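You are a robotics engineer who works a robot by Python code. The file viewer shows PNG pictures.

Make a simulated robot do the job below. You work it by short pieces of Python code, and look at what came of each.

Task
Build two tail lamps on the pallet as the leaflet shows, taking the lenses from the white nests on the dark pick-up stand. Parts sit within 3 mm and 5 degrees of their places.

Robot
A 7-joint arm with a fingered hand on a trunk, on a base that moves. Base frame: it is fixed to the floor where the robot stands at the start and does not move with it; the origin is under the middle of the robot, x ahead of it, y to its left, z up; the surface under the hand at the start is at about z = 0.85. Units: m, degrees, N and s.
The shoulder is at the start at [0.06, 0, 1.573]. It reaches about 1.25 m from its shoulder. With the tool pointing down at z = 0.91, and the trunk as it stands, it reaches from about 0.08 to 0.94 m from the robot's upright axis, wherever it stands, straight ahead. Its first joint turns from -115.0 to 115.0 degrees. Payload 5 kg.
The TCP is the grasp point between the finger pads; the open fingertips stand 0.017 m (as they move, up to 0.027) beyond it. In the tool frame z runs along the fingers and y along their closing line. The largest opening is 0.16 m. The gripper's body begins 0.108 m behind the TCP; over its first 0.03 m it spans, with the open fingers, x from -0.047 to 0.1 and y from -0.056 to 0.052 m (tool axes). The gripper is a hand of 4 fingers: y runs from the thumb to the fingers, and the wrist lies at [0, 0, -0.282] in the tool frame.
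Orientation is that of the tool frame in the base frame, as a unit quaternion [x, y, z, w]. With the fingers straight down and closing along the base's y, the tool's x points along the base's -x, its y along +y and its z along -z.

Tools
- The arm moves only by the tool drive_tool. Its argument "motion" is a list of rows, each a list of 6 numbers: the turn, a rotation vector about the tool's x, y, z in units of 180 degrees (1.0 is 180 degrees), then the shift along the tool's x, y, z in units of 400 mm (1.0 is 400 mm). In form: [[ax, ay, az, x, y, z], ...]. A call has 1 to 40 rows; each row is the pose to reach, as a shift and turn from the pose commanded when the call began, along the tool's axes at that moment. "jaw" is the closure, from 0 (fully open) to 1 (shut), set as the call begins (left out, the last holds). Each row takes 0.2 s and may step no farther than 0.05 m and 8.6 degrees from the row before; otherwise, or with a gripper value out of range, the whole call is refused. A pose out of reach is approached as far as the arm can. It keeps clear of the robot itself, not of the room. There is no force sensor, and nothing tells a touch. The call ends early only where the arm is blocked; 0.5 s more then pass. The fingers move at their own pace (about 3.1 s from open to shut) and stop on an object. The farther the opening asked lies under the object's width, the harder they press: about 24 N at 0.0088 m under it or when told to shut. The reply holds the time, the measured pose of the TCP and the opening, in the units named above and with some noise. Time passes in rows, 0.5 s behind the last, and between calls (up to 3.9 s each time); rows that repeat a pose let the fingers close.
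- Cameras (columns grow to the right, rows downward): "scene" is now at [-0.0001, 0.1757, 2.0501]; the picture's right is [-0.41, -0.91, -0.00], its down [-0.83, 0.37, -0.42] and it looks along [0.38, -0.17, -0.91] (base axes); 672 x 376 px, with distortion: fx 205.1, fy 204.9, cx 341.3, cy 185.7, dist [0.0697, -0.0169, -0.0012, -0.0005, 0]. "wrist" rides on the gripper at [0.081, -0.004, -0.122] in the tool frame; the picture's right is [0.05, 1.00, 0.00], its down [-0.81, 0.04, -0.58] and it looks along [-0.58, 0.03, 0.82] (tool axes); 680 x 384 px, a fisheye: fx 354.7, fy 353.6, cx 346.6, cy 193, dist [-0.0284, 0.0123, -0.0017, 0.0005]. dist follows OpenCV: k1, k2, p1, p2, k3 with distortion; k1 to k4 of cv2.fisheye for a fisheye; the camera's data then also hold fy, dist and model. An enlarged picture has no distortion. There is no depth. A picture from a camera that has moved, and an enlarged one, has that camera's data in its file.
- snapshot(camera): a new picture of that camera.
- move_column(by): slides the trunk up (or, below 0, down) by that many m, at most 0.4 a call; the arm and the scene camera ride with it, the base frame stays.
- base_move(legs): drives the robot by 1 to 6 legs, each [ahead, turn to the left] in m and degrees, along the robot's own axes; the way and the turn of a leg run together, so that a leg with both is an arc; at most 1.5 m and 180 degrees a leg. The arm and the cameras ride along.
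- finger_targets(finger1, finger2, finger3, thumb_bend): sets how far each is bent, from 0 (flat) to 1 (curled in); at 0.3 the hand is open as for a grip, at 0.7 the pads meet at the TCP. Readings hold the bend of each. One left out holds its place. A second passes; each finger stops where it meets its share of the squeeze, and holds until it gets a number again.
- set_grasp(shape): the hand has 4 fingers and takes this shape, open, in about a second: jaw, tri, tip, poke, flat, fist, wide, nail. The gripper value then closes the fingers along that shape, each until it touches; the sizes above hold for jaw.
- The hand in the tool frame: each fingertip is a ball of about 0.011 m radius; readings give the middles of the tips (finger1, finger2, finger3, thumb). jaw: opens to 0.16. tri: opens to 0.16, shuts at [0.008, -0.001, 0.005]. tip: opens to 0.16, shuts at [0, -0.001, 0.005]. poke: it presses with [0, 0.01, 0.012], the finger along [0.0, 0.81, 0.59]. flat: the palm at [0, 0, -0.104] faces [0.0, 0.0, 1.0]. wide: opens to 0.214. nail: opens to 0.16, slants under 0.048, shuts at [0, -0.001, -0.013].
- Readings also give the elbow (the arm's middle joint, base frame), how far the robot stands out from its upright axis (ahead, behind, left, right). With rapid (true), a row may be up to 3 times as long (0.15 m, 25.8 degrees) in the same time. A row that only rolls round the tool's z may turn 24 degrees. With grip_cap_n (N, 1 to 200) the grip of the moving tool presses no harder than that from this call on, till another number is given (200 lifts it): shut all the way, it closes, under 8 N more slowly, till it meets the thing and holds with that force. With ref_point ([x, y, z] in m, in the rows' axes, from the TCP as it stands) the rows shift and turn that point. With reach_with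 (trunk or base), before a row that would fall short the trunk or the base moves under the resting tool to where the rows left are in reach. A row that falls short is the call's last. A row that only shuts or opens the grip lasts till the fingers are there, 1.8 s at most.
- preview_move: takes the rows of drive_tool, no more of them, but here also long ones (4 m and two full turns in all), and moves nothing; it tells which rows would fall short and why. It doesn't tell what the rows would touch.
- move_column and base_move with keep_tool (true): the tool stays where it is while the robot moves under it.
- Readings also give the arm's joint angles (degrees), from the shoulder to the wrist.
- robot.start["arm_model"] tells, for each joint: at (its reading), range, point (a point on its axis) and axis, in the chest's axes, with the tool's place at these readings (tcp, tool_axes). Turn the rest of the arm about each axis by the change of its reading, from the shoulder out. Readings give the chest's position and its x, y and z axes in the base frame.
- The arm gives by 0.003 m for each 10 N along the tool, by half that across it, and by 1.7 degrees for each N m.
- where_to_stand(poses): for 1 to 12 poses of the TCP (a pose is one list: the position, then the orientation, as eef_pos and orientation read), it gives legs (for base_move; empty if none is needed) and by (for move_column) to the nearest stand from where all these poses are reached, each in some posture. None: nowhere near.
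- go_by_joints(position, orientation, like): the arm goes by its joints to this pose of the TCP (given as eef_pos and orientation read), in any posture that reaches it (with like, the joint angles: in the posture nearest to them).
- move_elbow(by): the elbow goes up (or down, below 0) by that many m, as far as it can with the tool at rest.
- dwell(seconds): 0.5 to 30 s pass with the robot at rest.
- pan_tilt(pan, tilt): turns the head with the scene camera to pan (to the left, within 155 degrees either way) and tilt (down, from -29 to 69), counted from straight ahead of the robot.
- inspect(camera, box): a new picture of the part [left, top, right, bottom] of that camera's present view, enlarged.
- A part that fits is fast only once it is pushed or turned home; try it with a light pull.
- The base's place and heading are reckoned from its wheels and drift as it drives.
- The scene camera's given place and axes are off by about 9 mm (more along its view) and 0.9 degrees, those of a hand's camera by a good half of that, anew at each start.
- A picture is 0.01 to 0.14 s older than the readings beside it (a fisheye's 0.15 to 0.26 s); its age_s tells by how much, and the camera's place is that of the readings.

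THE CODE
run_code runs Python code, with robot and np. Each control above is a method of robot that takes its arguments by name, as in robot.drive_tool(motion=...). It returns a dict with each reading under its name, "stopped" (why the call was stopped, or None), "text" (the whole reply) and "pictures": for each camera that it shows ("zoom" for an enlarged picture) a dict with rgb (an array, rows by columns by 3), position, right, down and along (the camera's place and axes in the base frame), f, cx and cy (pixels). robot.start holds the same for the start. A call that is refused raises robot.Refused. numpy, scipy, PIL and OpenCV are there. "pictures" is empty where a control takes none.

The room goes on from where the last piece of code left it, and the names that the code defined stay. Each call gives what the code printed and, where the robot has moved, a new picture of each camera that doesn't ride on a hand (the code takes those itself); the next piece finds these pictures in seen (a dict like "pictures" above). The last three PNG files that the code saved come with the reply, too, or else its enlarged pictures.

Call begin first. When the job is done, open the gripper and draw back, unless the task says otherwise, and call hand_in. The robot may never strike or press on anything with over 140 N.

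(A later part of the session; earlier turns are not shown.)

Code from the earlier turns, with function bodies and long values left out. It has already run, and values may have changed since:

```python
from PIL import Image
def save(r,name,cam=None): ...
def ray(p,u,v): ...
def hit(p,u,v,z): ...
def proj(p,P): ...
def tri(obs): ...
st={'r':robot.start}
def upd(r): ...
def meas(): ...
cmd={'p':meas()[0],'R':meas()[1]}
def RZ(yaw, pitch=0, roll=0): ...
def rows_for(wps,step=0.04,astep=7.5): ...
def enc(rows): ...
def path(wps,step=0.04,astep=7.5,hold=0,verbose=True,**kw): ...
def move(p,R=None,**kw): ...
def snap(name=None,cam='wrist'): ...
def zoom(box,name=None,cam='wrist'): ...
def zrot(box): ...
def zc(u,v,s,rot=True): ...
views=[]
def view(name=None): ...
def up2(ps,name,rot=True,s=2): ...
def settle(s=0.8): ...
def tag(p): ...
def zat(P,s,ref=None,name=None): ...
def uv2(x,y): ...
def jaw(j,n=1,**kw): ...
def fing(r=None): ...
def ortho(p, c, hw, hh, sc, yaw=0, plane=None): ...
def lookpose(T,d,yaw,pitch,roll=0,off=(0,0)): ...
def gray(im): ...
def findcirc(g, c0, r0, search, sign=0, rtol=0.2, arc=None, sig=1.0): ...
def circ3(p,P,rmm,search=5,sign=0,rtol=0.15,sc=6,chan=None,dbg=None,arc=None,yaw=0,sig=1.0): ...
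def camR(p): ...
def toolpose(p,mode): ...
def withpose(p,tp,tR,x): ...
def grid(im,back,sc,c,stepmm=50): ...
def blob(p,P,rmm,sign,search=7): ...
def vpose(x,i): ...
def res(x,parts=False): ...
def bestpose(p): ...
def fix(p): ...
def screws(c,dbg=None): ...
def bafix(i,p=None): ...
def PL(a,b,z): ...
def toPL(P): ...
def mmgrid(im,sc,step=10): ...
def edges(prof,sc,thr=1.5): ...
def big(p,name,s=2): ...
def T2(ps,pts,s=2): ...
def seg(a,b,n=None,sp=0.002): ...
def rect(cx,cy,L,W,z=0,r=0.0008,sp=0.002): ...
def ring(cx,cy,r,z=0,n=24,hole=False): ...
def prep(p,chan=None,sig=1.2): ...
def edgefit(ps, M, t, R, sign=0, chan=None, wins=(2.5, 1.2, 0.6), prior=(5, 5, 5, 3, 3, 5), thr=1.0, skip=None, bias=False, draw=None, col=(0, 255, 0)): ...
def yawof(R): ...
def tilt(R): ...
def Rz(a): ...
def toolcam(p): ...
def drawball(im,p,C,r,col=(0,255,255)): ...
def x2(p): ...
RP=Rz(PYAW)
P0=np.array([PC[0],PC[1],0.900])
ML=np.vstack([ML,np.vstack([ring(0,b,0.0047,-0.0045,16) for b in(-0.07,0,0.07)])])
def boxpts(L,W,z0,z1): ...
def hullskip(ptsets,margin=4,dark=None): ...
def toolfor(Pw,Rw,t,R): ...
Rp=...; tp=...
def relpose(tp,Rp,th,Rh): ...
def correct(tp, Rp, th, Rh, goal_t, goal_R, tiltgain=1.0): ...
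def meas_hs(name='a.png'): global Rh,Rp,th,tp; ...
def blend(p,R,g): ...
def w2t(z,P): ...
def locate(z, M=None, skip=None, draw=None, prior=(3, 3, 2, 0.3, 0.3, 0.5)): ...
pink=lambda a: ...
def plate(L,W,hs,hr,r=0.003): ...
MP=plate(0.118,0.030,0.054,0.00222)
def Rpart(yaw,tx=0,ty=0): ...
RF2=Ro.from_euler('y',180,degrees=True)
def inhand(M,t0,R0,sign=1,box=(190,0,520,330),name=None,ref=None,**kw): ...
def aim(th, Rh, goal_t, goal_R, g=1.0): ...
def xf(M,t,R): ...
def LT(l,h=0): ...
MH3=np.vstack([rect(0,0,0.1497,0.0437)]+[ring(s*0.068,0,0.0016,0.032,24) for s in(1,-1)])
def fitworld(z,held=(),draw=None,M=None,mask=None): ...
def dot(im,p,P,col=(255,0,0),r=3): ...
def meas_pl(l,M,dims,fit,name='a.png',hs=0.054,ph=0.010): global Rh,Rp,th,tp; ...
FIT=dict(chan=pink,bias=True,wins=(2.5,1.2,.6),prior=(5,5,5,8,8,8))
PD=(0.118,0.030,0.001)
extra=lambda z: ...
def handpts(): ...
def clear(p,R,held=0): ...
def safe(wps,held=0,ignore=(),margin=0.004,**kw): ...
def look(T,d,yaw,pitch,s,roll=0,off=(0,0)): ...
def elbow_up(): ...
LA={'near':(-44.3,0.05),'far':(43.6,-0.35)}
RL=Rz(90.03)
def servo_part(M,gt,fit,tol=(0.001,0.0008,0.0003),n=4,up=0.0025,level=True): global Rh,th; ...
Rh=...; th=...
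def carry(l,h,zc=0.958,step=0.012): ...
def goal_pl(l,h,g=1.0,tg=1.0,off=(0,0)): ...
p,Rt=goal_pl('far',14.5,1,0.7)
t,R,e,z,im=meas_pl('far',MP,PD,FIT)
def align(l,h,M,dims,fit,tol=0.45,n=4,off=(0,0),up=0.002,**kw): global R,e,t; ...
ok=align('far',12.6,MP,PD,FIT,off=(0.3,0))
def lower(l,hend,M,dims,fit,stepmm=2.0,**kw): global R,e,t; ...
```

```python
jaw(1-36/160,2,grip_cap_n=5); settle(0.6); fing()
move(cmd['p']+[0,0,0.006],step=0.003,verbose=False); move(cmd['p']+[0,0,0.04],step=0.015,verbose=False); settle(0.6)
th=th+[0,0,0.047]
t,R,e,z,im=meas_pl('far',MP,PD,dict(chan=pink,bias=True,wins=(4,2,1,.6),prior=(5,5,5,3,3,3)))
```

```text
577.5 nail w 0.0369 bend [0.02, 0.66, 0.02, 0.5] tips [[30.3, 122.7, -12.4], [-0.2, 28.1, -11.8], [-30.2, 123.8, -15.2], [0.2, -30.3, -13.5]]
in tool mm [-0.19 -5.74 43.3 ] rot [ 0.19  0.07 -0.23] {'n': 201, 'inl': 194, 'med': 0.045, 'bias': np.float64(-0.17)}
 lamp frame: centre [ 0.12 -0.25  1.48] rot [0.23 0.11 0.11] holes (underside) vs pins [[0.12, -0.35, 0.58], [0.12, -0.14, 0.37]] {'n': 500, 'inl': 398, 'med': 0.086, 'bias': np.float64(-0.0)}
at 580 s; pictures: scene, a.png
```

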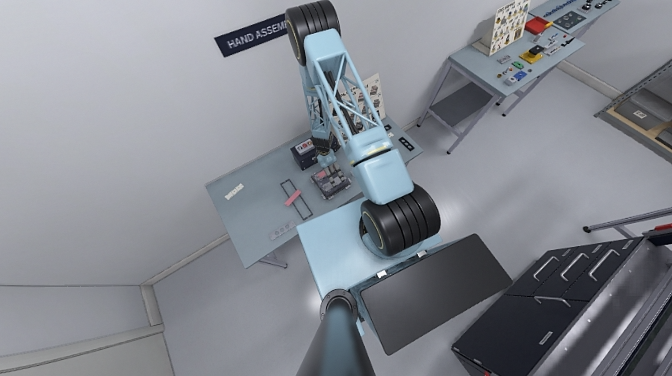

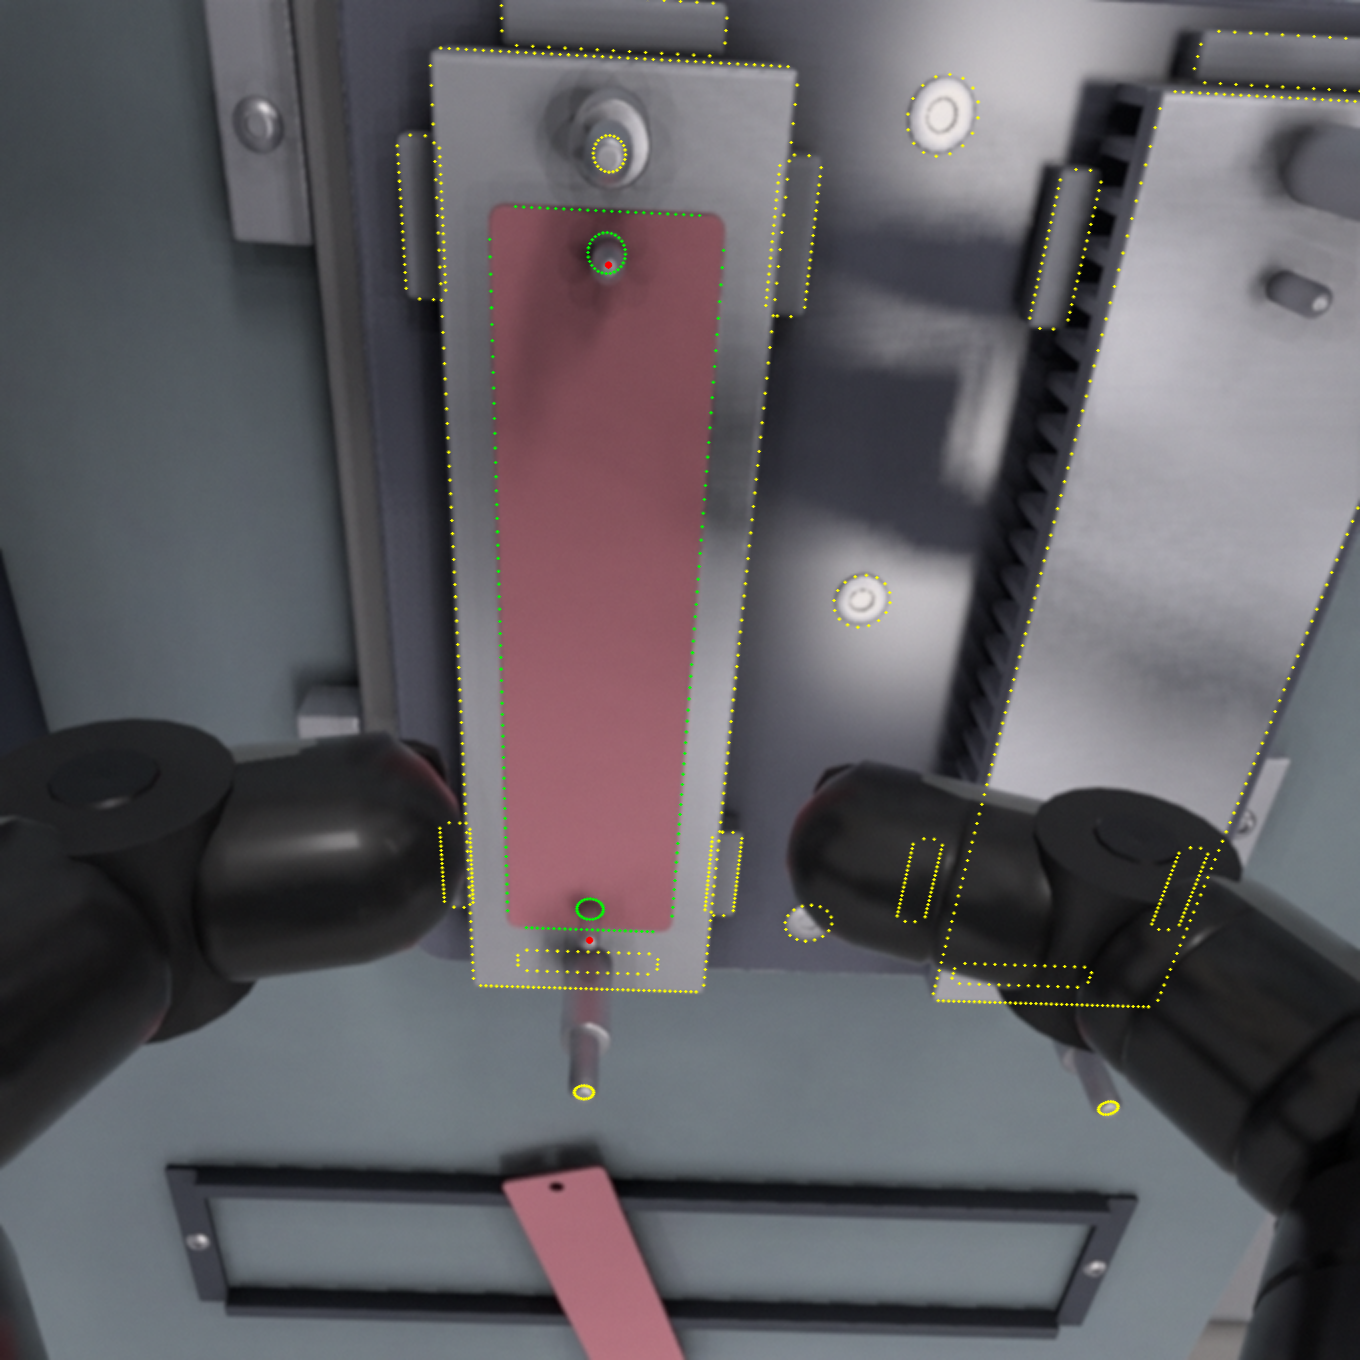

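```python
LA['far']=(43.6,0.0); MWh=np.vstack([xf(MH3,LT(l),RL) for l in LA]); MW=np.vstack([ML,MWh])
jaw(1-39/160,2)
Rg=RZ(118); gt=np.array([-0.011,-0.0008,-0.0033]); PAt=np.array([0.5316,0.2472,0.859])
g0=PAt-Rg.apply(gt)
move([cmd['p'][0],cmd['p'][1],0.975],verbose=False); safe([([g0[0],g0[1],0.975],Rg),(g0+[0,0,0.022],Rg)],step=0.03); settle()
th,Rh,z,im=inhand(MP,gt+[0,0,0.022],RF2,chan=pink,bias=True,wins=(5,2.5,1.2,.6))
z,im=servo_part(MP,gt,FIT,tol=(0.002,0.0015,0.00045),up=0.004)
Image.fromarray(im).save('a.png'); fing()
```

```text
in tool mm [-12.05  -0.63  20.61] rot [ 0.07 -0.27 -0.05] {'n': 214, 'inl': 213, 'med': 0.033, 'bias': np.float64(0.08)}
in tool mm [-10.26  -1.34  -4.29] rot [-0.1  -0.3  -0.06] {'n': 214, 'inl': 214, 'med': 0.033, 'bias': np.float64(0.06)}
in tool mm [-11.5   -0.83  -3.17] rot [-0.06 -0.28 -0.06] {'n': 214, 'inl': 214, 'med': 0.036, 'bias': np.float64(0.05)}
588.7 nail w 0.0385 bend [0.02, 0.65, 0.02, 0.5] tips [[30.3, 122.7, -12.4], [0.1, 29.1, -11.9], [-30.2, 123.8, -15.2], [0.0, -31.7, -14.4]]
at 589 s; pictures: scene, a.png
```

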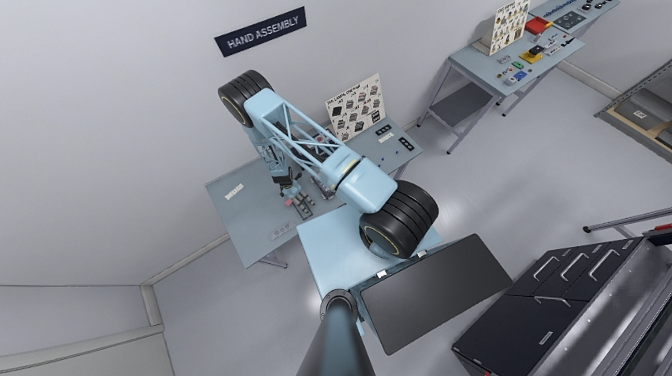

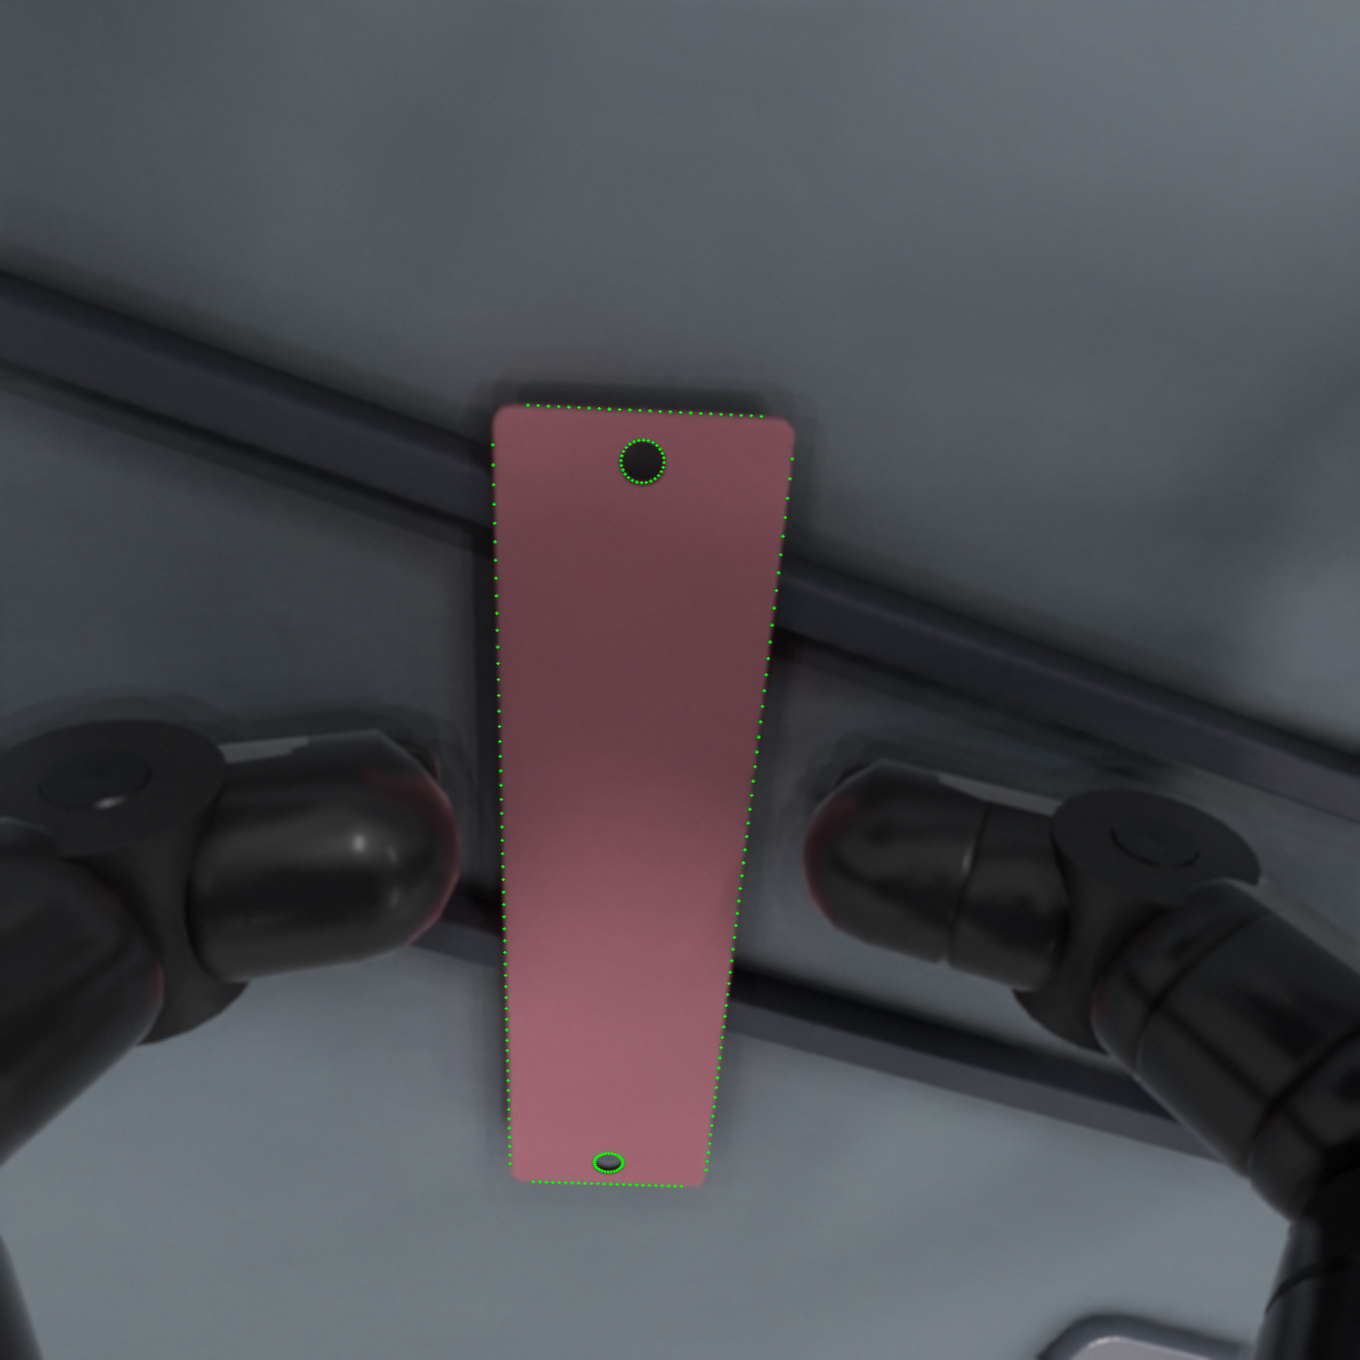

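```python
def holdtest(M,fit,lift=6,n=2):
    global th,Rh
    move(cmd['p']+[0,0,lift/1000],step=0.0015,verbose=False); settle(0.6); fing(); th,Rh,z,im=inhand(M,th,Rh,name='a.png',**fit)
    b=cmd['p'].copy()
    for k in range(n):
        path([(b+[0,0,0.008],None),(b,None),(b+[0.005,0,0.003],None),(b+[-0.005,0,0.003],None),(b+[0,0.004,0.003],None),(b,None)],step=0.012,verbose=False); settle(4); fing(); th,Rh,z,im=inhand(M,th,Rh,name='a.png',**fit)
r=jaw(1-10/160,3,grip_cap_n=1.5); settle(2.0); fing(); th,Rh,z,im=inhand(MP,th,Rh,chan=pink,bias=True,wins=(5,2.5,1.2,.6),prior=(5,5,5,8,8,8))
holdtest(MP,FIT)
```

```text
592.4 nail w 0.0195 bend [0.08, 0.71, 0.07, 0.54] tips [[30.8, 114.8, -7.3], [-0.4, 18.6, -12.0], [-30.3, 117.3, -7.4], [0.5, -25.1, -13.7]]
in tool mm [-11.93  -2.45  -3.02] rot [-0.13 -0.31 -1.41] {'n': 195, 'inl': 192, 'med': 0.036, 'bias': np.float64(0.06)}
594.0 nail w 0.0188 bend [0.08, 0.71, 0.07, 0.54] tips [[30.8, 114.8, -7.3], [-0.4, 18.6, -12.0], [-30.3, 117.3, -7.4], [0.5, -25.1, -13.7]]
in tool mm [-11.9   -2.41  -2.92] rot [ 0.19 -0.28 -1.41] {'n': 193, 'inl': 191, 'med': 0.042, 'bias': np.float64(0.06)}
599.6 nail w 0.0188 bend [0.08, 0.71, 0.07, 0.54] tips [[30.8, 114.8, -7.3], [-0.4, 18.6, -12.0], [-30.3, 117.3, -7.4], [0.5, -25.1, -13.7]]
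in tool mm [-11.88  -2.4   -2.94] rot [ 0.19 -0.27 -1.42] {'n': 193, 'inl': 192, 'med': 0.039, 'bias': np.float64(0.05)}
605.2 nail w 0.0188 bend [0.08, 0.71, 0.07, 0.54] tips [[30.8, 114.8, -7.3], [-0.4, 18.6, -12.0], [-30.3, 117.3, -7.4], [0.5, -25.1, -13.7]]
in tool mm [-11.9   -2.4   -2.92] rot [ 0.19 -0.27 -1.41] {'n': 193, 'inl': 191, 'med': 0.041, 'bias': np.float64(0.05)}
at 605 s; pictures: scene, a.png
```

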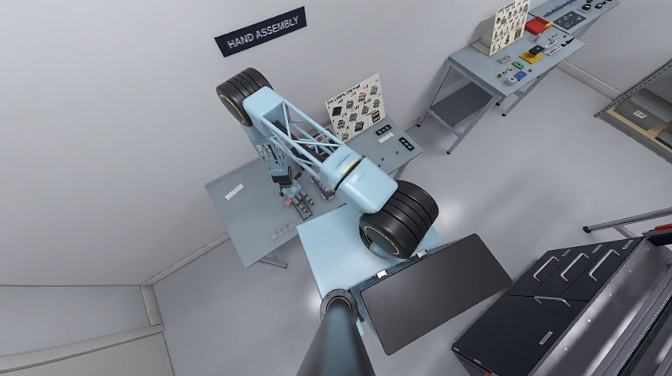

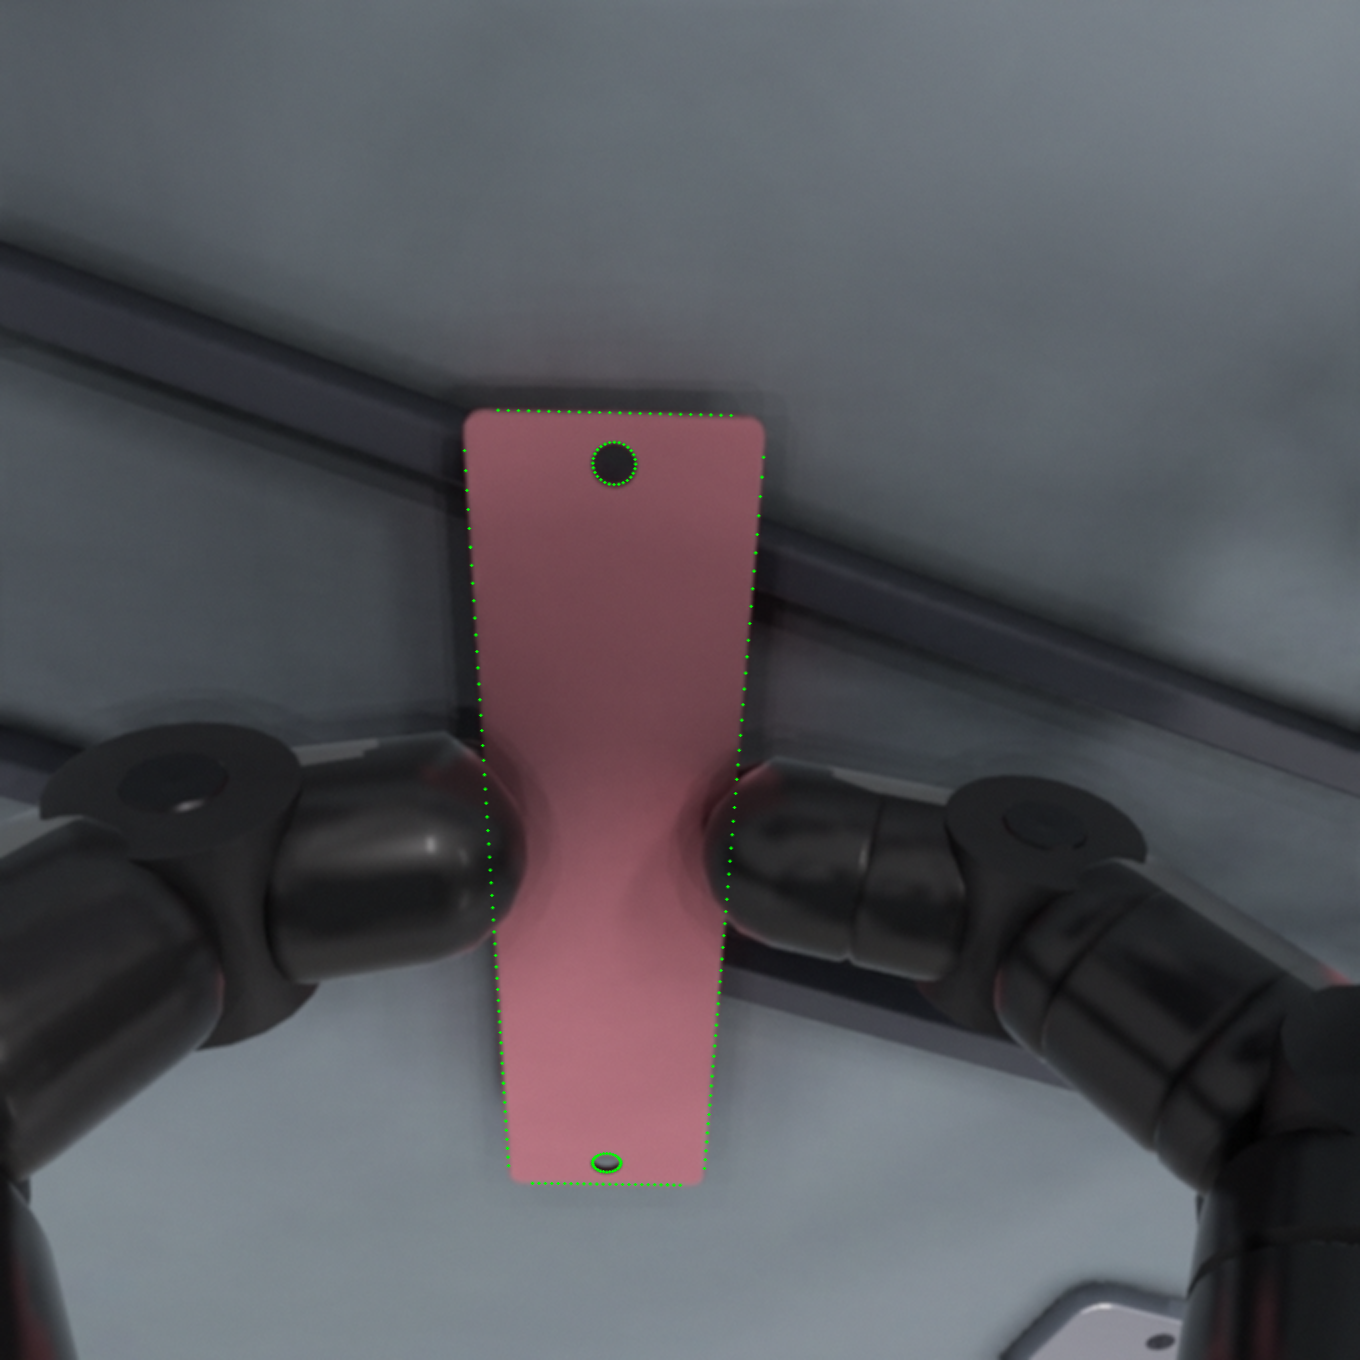

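```python
p,Rt=carry('near',15); settle(0.6)
t,R,e,z,im=meas_pl('near',MP,PD,FIT,name=None); print(st['r']['joint angles'])
p,Rt=goal_pl('near',14.5,1,0.7); move(p,Rt,step=0.008,verbose=False); settle(0.6)
t,R,e,z,im=meas_pl('near',MP,PD,FIT)
if np.linalg.norm(e[:,:2],axis=1).max()>0.5: ok=align('near',13,MP,PD,FIT,tol=0.5); print(ok)
def nearzoom(l,name='b.png',hs=0.054,ph=0.01,s=80):
    u,v=proj(toolcam(views[0]),Rp.apply(RL.apply([-hs,0,ph])+LT(l))+tp)[0]; v=max(v,s/2); big(zoom([u-s/2,v-s/2,u+s/2,v+s/2]),name,1)
nearzoom('near')
```

```text
607.6 nail w 0.0188 bend [0.08, 0.71, 0.07, 0.54] tips [[30.8, 114.8, -7.3], [-0.4, 18.6, -12.0], [-30.3, 117.3, -7.4], [0.5, -25.1, -13.7]]
612.6 nail w 0.0188 bend [0.08, 0.71, 0.07, 0.54] tips [[30.8, 114.8, -7.3], [-0.4, 18.6, -12.0], [-30.3, 117.3, -7.4], [0.5, -25.1, -13.7]]
in tool mm [-12.13  -2.48  -2.27] rot [ 0.13 -0.72 -1.45] {'n': 184, 'inl': 176, 'med': 0.049, 'bias': np.float64(0.07)}
 lamp frame: centre [ 1.55 -0.13 48.86] rot [-0.17 -0.71 -0.12] holes (underside) vs pins [[1.57, -0.02, 47.19], [1.56, -0.24, 48.53]] {'n': 271, 'inl': 227, 'med': 0.079, 'bias': np.float64(-0.0)}
[11.7, 69.1, 8.0, 121.7, -144.4, 13.1, -53.1]
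in tool mm [-12.12  -2.45  -2.53] rot [ 0.14 -0.43 -1.39] {'n': 195, 'inl': 176, 'med': 0.066, 'bias': np.float64(0.04)}
 lamp frame: centre [-0.7  -0.73 14.65] rot [ 0.11  0.14 -0.23] holes (underside) vs pins [[-0.7, -0.51, 13.78], [-0.7, -0.95, 13.52]] {'n': 381, 'inl': 323, 'med': 0.065, 'bias': np.float64(0.0)}
in tool mm [-12.11  -2.45  -2.56] rot [ 0.09 -0.4  -1.39] {'n': 196, 'inl': 178, 'med': 0.065, 'bias': np.float64(0.04)}
 lamp frame: centre [-0.14 -0.39 13.38] rot [ 0.17  0.17 -0.23] holes (underside) vs pins [[-0.14, -0.17, 12.54], [-0.14, -0.6, 12.22]] {'n': 413, 'inl': 346, 'med': 0.069, 'bias': np.float64(0.0)}
in tool mm [-12.1   -2.44  -2.63] rot [ 0.33 -0.37 -1.4 ] {'n': 194, 'inl': 172, 'med': 0.063, 'bias': np.float64(0.03)}
 lamp frame: centre [-0.98 -0.12 13.21] rot [-0.09  0.2  -0.22] holes (underside) vs pins [[-0.99, 0.08, 12.4], [-0.99, -0.32, 12.02]] {'n': 408, 'inl': 346, 'med': 0.07, 'bias': np.float64(0.0)}
in tool mm [-12.08  -2.45  -2.61] rot [ 0.05 -0.37 -1.38] {'n': 195, 'inl': 172, 'med': 0.06, 'bias': np.float64(0.03)}
 lamp frame: centre [ 0.41 -0.13 12.98] rot [0.21 0.22 0.27] holes (underside) vs pins [[0.41, -0.38, 12.19], [0.4, 0.12, 11.78]] {'n': 412, 'inl': 344, 'med': 0.072, 'bias': np.float64(0.0)}
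in tool mm [-12.06  -2.45  -2.68] rot [ 0.02 -0.31 -1.39] {'n': 194, 'inl': 171, 'med': 0.056, 'bias': np.float64(0.02)}
 lamp frame: centre [ 0.1   0.86 12.91] rot [ 0.24  0.27 -0.24] holes (underside) vs pins [[0.1, 1.08, 12.17], [0.1, 0.64, 11.65]] {'n': 383, 'inl': 317, 'med': 0.062, 'bias': np.float64(0.0)}
False
at 620 s; pictures: scene, a.png, b.png
```

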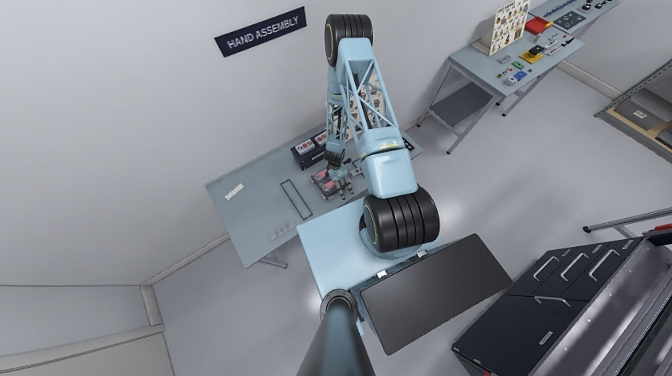

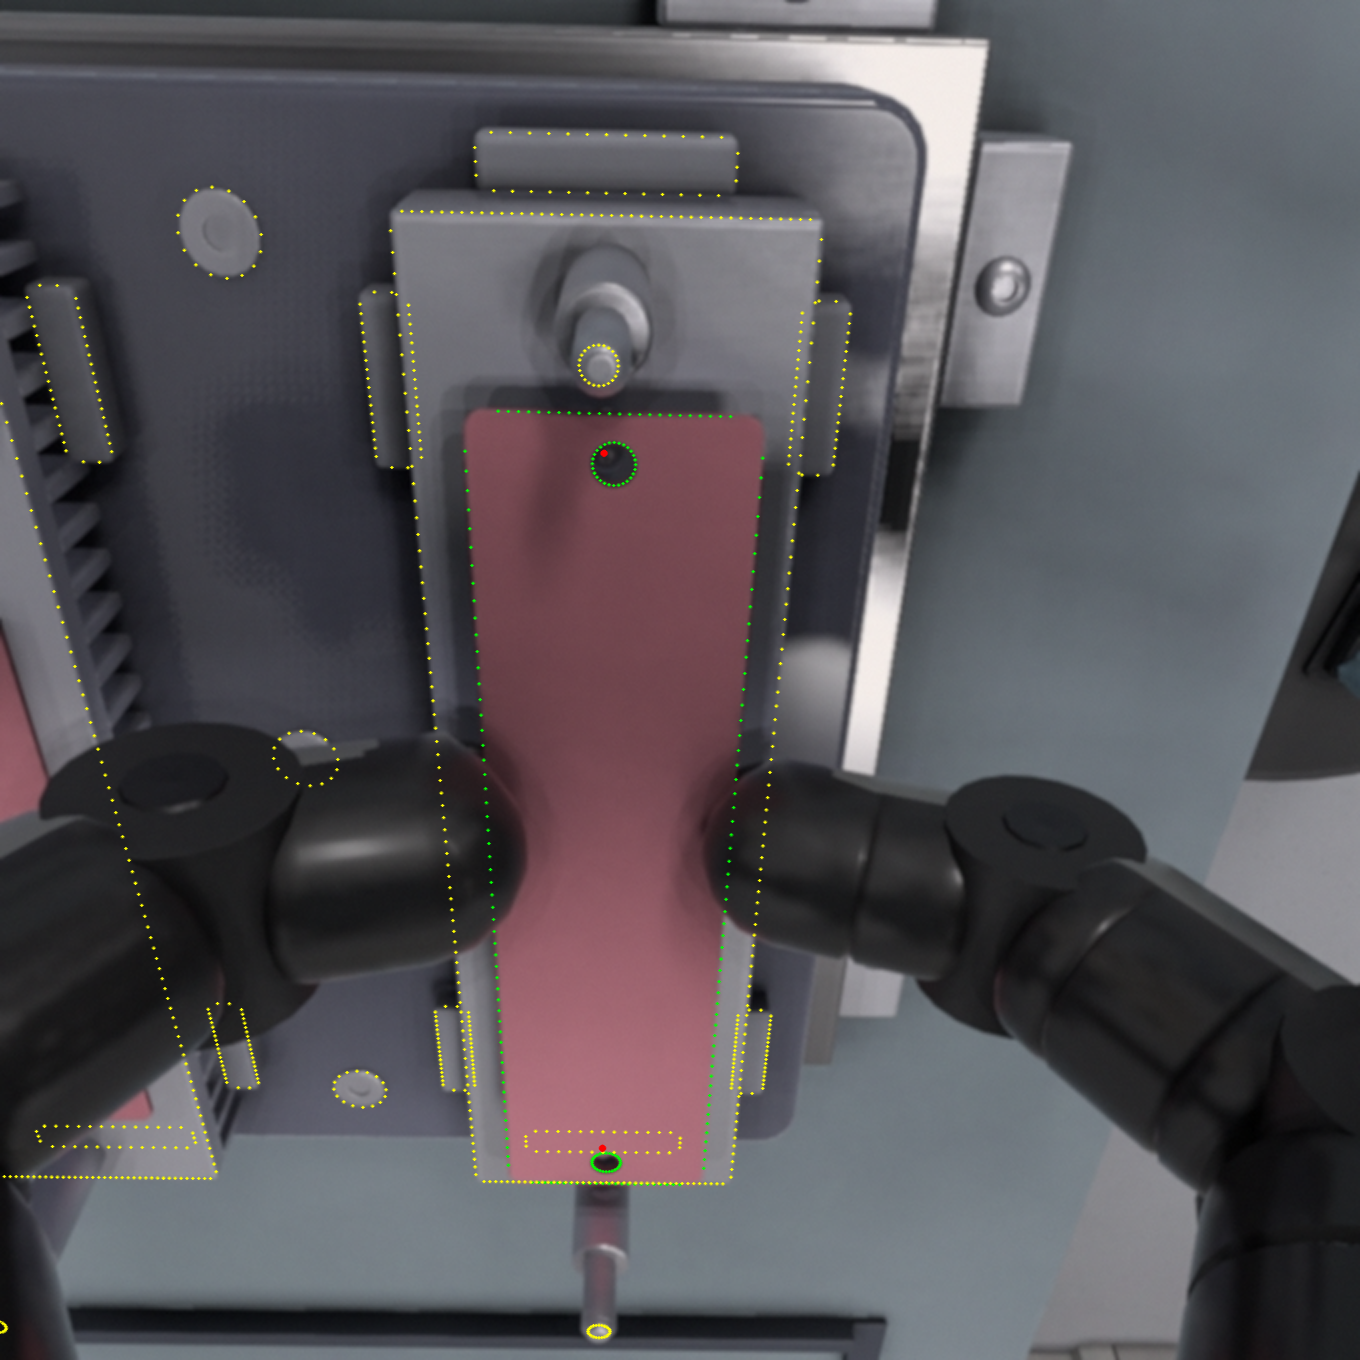

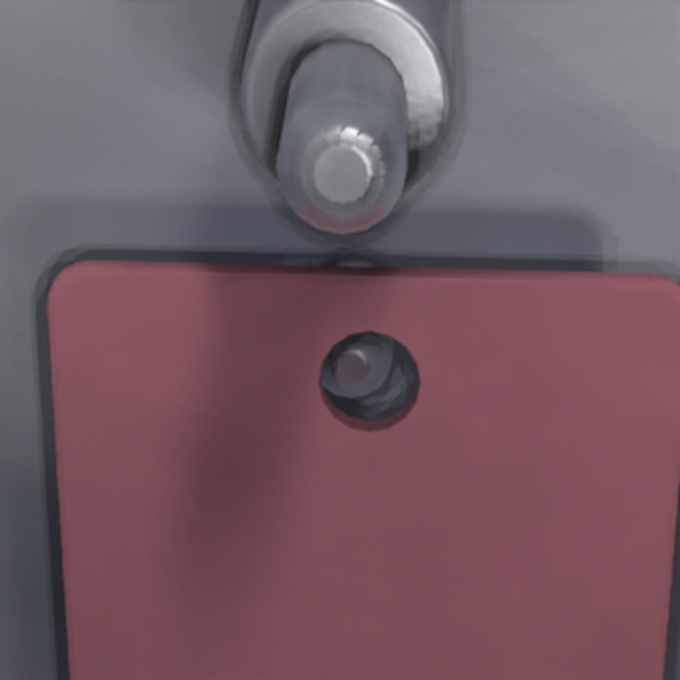

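```python
def approach(p,Rt,up=0.003,lat=0.0013):
    path([(p+[lat,lat,up],Rz(0.6)*Rt),(p+[0,0,up],Rt),(p+[0,0,up],Rt),(p,Rt)],step=0.005,verbose=False); settle(0.6)
def align(l,h,M,dims,fit,tol=0.45,n=5,off=(0,0),up=0.003,**kw):
    global t,R,e
    for i in range(n):
        p,Rt=goal_pl(l,h,0.6 if i==0 else 0.85,0.5,off); approach(p,Rt,up)
        t,R,e,z,im=meas_pl(l,M,dims,fit,**kw)
        if np.linalg.norm(e[:,:2]-off,axis=1).max()<tol: return True
    return False
ok=align('near',12.8,MP,PD,FIT,tol=0.42,off=(0.15,0.1)); print(ok)
if ok: lower('near',2.4,MP,PD,FIT)
```

```text
in tool mm [-12.09  -2.45  -2.61] rot [ 0.05 -0.36 -1.39] {'n': 194, 'inl': 169, 'med': 0.058, 'bias': np.float64(0.03)}
 lamp frame: centre [-0.02  0.14 13.1 ] rot [0.22 0.22 0.27] holes (underside) vs pins [[-0.02, -0.11, 12.31], [-0.02, 0.39, 11.88]] {'n': 385, 'inl': 320, 'med': 0.068, 'bias': np.float64(0.0)}
True
in tool mm [-11.92  -2.46  -3.03] rot [ 0.32 -0.22 -1.37] {'n': 194, 'inl': 181, 'med': 0.045, 'bias': np.float64(-0.02)}
 lamp frame: centre [-0.16  0.04 11.38] rot [-0.06  0.37  0.25] holes (underside) vs pins [[-0.17, -0.19, 10.73], [-0.17, 0.27, 10.03]] {'n': 373, 'inl': 322, 'med': 0.061, 'bias': np.float64(0.0)}
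in tool mm [-11.76  -2.54  -3.63] rot [-0.13 -0.15 -1.16] {'n': 193, 'inl': 169, 'med': 0.044, 'bias': np.float64(-0.1)}
 lamp frame: centre [-0.58  0.28  9.96] rot [ 0.57  0.44 -0.  ] holes (underside) vs pins [[-0.58, 0.29, 9.37], [-0.59, 0.29, 8.55]] {'n': 380, 'inl': 345, 'med': 0.069, 'bias': np.float64(0.0)}
in tool mm [-11.63  -2.74  -3.44] rot [-0.49 -0.14 -1.09] {'n': 190, 'inl': 166, 'med': 0.061, 'bias': np.float64(-0.08)}
 lamp frame: centre [-0.28  0.35  8.52] rot [ 0.94  0.42 -0.06] holes (underside) vs pins [[-0.28, 0.42, 7.92], [-0.29, 0.31, 7.13]] {'n': 391, 'inl': 356, 'med': 0.072, 'bias': np.float64(0.0)}
in tool mm [-11.35  -2.72  -3.85] rot [-0.26  0.1  -1.12] {'n': 183, 'inl': 166, 'med': 0.044, 'bias': np.float64(-0.15)}
 lamp frame: centre [-0.57  0.26  6.75] rot [ 0.73  0.72 -0.01] holes (underside) vs pins [[-0.58, 0.28, 6.43], [-0.59, 0.26, 5.08]] {'n': 372, 'inl': 341, 'med': 0.061, 'bias': np.float64(0.0)}
contact
626.0 nail w 0.0185 bend [0.08, 0.71, 0.07, 0.54] tips [[30.8, 114.8, -7.3], [-0.4, 18.6, -12.0], [-30.3, 117.3, -7.4], [0.2, -25.4, -14.3]]
at 626 s; pictures: scene, a.png
```

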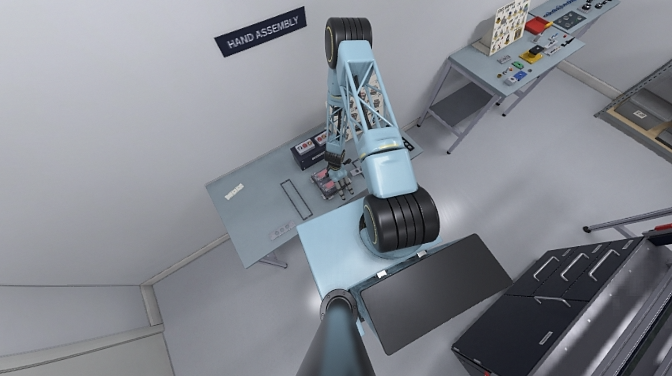

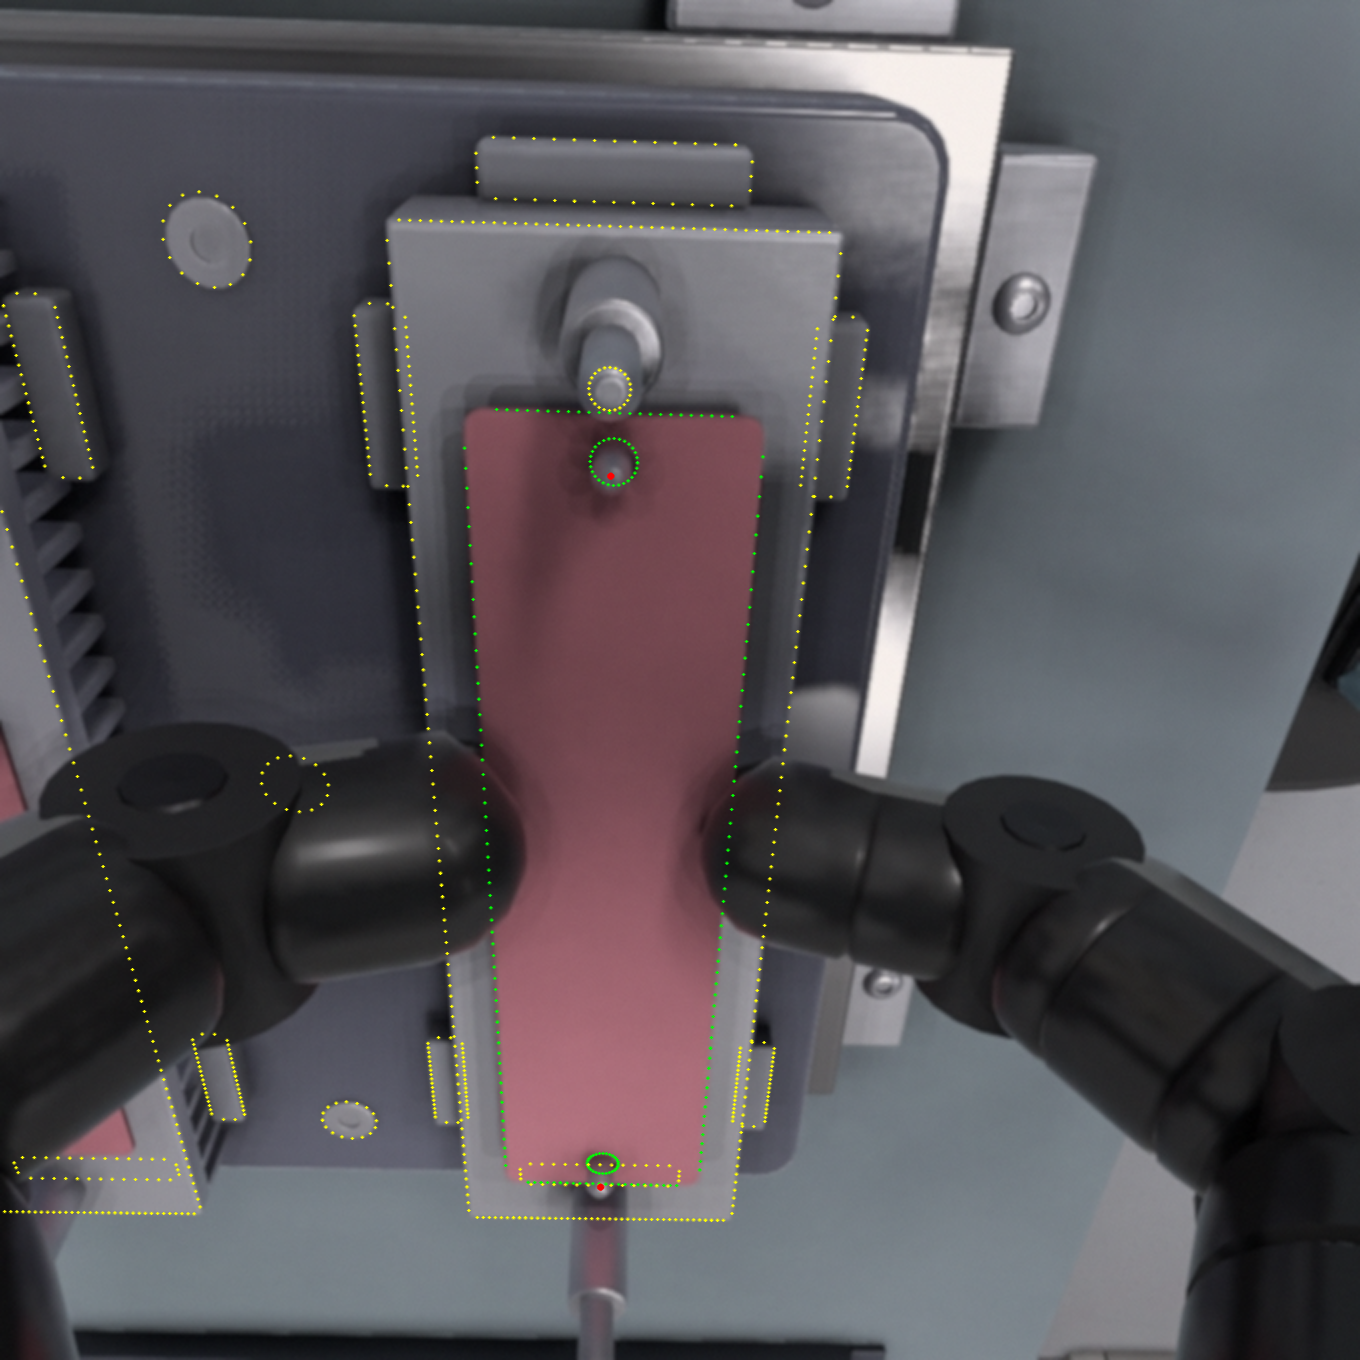

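```python
MPo=rect(0,0,0.1181,0.0301,0,0.003); FITo=dict(chan=pink,wins=(2.5,1.2,.6),prior=(5,5,5,8,8,8))
t,R,e,z,im=meas_pl('near',MPo,PD,FITo)
ok=lower('near',2.2,MPo,PD,FITo); print(ok)
def release(w=36):
    jaw(1-w/160,2,grip_cap_n=5); settle(0.6); fing()
    move(cmd['p']+[0,0,0.006],step=0.003,verbose=False); move(cmd['p']+[0,0,0.04],step=0.015,verbose=False); settle(0.6)
if t[2]<0.004:
    release(); th=th+[0,0,0.047]
    t,R,e,z,im=meas_pl('near',MPo,PD,dict(chan=pink,wins=(4,2,1,.6),prior=(5,5,5,3,3,3)))
```

```text
in tool mm [-12.07  -2.71  -2.49] rot [-0.3  -0.49 -1.14] {'n': 137, 'inl': 134, 'med': 0.067, 'bias': np.float64(-0.0)}
 lamp frame: centre [0.14 0.26 5.37] rot [0.75 0.12 0.01] holes (underside) vs pins [[0.13, 0.27, 4.49], [0.13, 0.28, 4.25]] {'n': 392, 'inl': 357, 'med': 0.062, 'bias': np.float64(0.0)}
in tool mm [-12.14  -2.71  -2.37] rot [-0.18 -0.54 -1.13] {'n': 133, 'inl': 129, 'med': 0.065, 'bias': np.float64(-0.0)}
 lamp frame: centre [0.23 0.15 3.06] rot [0.63 0.05 0.01] holes (underside) vs pins [[0.23, 0.15, 2.11], [0.23, 0.17, 2.02]] {'n': 392, 'inl': 355, 'med': 0.062, 'bias': np.float64(0.0)}
in tool mm [-12.24  -2.7   -2.29] rot [-0.22 -0.55 -1.13] {'n': 134, 'inl': 129, 'med': 0.059, 'bias': np.float64(-0.0)}
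 lamp frame: centre [0.34 0.07 1.86] rot [0.71 0.05 0.02] holes (underside) vs pins [[0.34, 0.06, 0.91], [0.34, 0.09, 0.82]] {'n': 359, 'inl': 321, 'med': 0.063, 'bias': np.float64(0.0)}
True
630.4 nail w 0.0362 bend [0.03, 0.65, 0.02, 0.51] tips [[30.1, 122.2, -12.3], [-0.7, 28.9, -12.6], [-30.1, 122.0, -12.8], [0.1, -31.3, -13.4]]
in tool mm [-13.13  -2.89  45.97] rot [ 0.88 -1.55 -1.01] {'n': 160, 'inl': 154, 'med': 0.081, 'bias': np.float64(-0.0)}
 lamp frame: centre [ 0.82 -0.25 -0.39] rot [-0.58 -0.92 -0.11] holes (underside) vs pins [[0.84, -0.16, -2.26], [0.83, -0.36, -0.53]] {'n': 487, 'inl': 399, 'med': 0.071, 'bias': np.float64(0.0)}
at 633 s; pictures: scene, a.png
```

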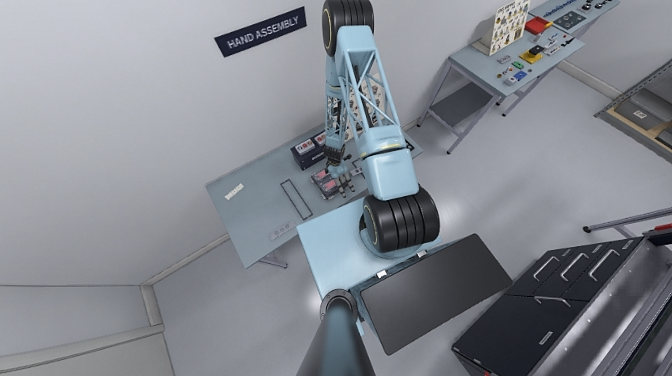

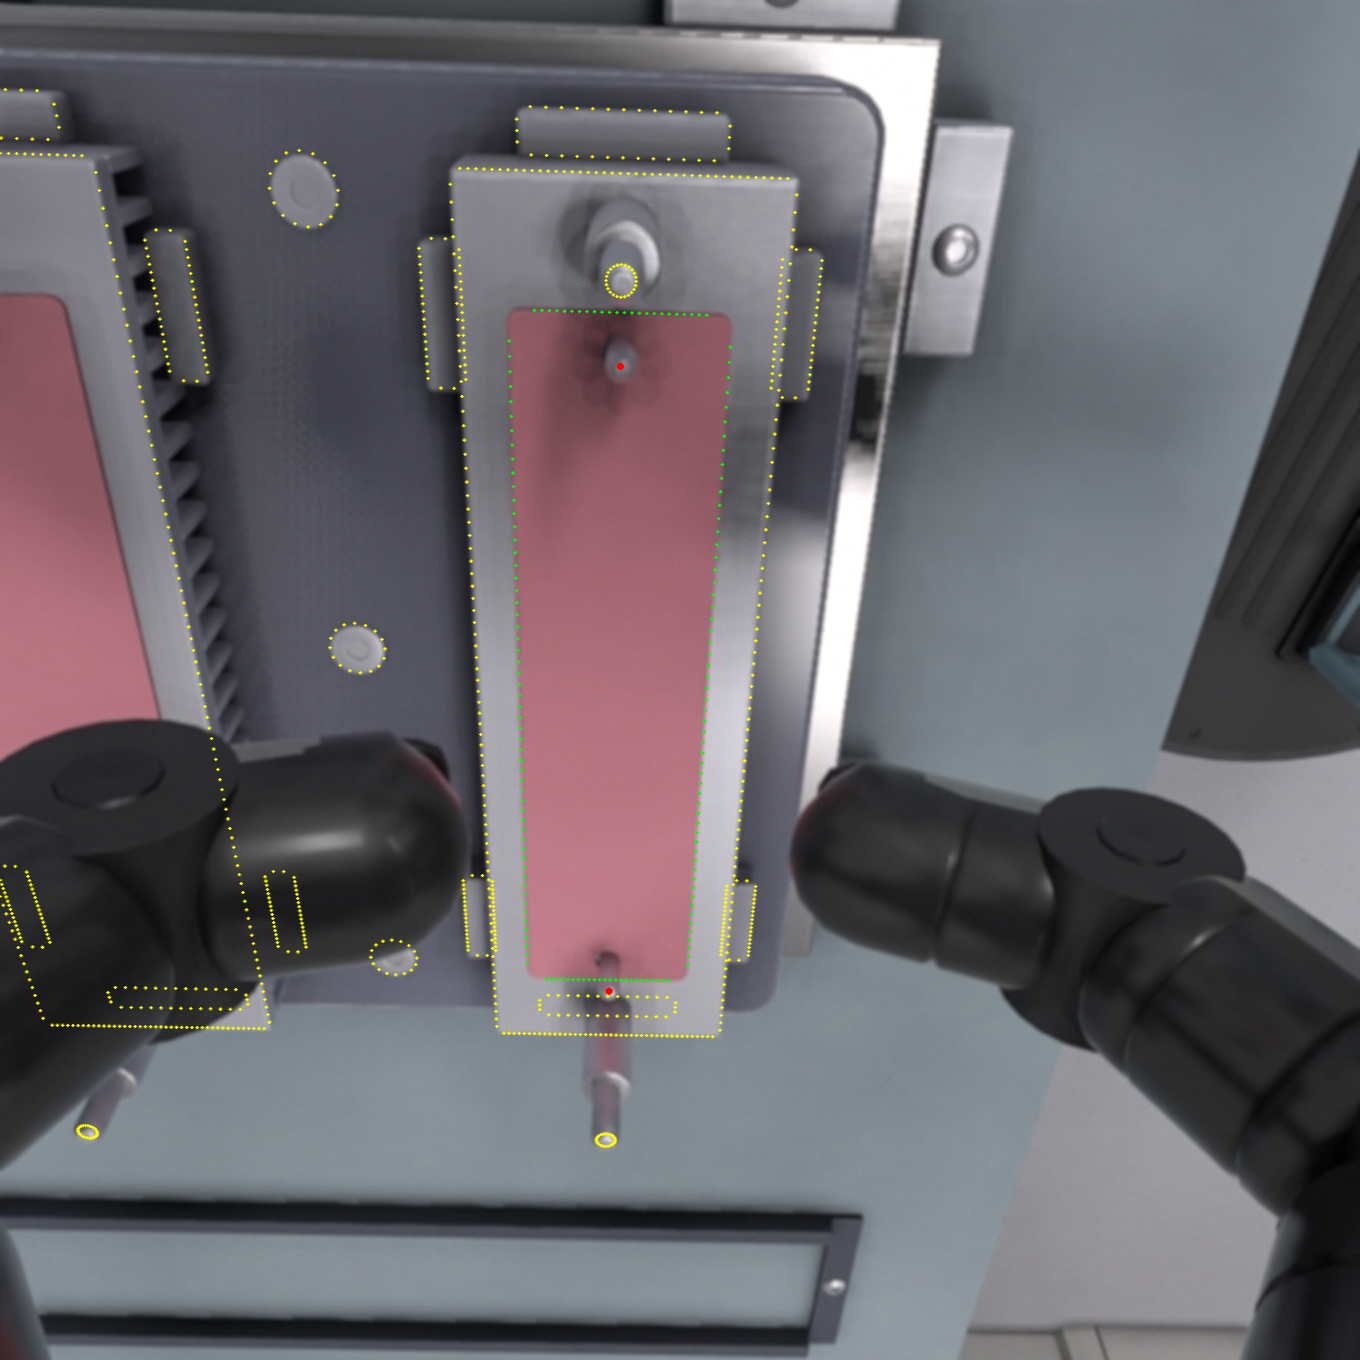

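```python
move([cmd['p'][0],cmd['p'][1],0.99],verbose=False); safe([([0.6,0.35,0.99],RZ(60))])
r=upd(robot.move_column(by=-0.12,keep_tool=True)); settle(); print(r['stopped'],r['chest position'],(meas()[0]-cmd['p'])*1000); print(elbow_up())
B1=np.array([0.721,0.549,0.852])
b1=[look(B1,0.2,24,5,260),look(B1,0.2,24,-30,280),look(B1,0.2,114,-10,280)]
print(st['r']['joint angles'],(meas()[0]-cmd['p'])*1000)
Image.fromarray(np.vstack([x2(b1[0])[340:1020],x2(b1[1])[340:1020]])).save('a.png')
```

```text
None [0.0, 0.0011, 1.4358] [-0.5  0.2  2.1]
[-44.5, 56.4, -15.0, 103.4, -148.1, -24.4, 36.5]
[-62.0, 82.0, -36.6, 67.6, -139.5, -34.3, 0.5] [-6.9858 -4.0533 -1.465 ]
at 650 s; pictures: scene, a.png
```

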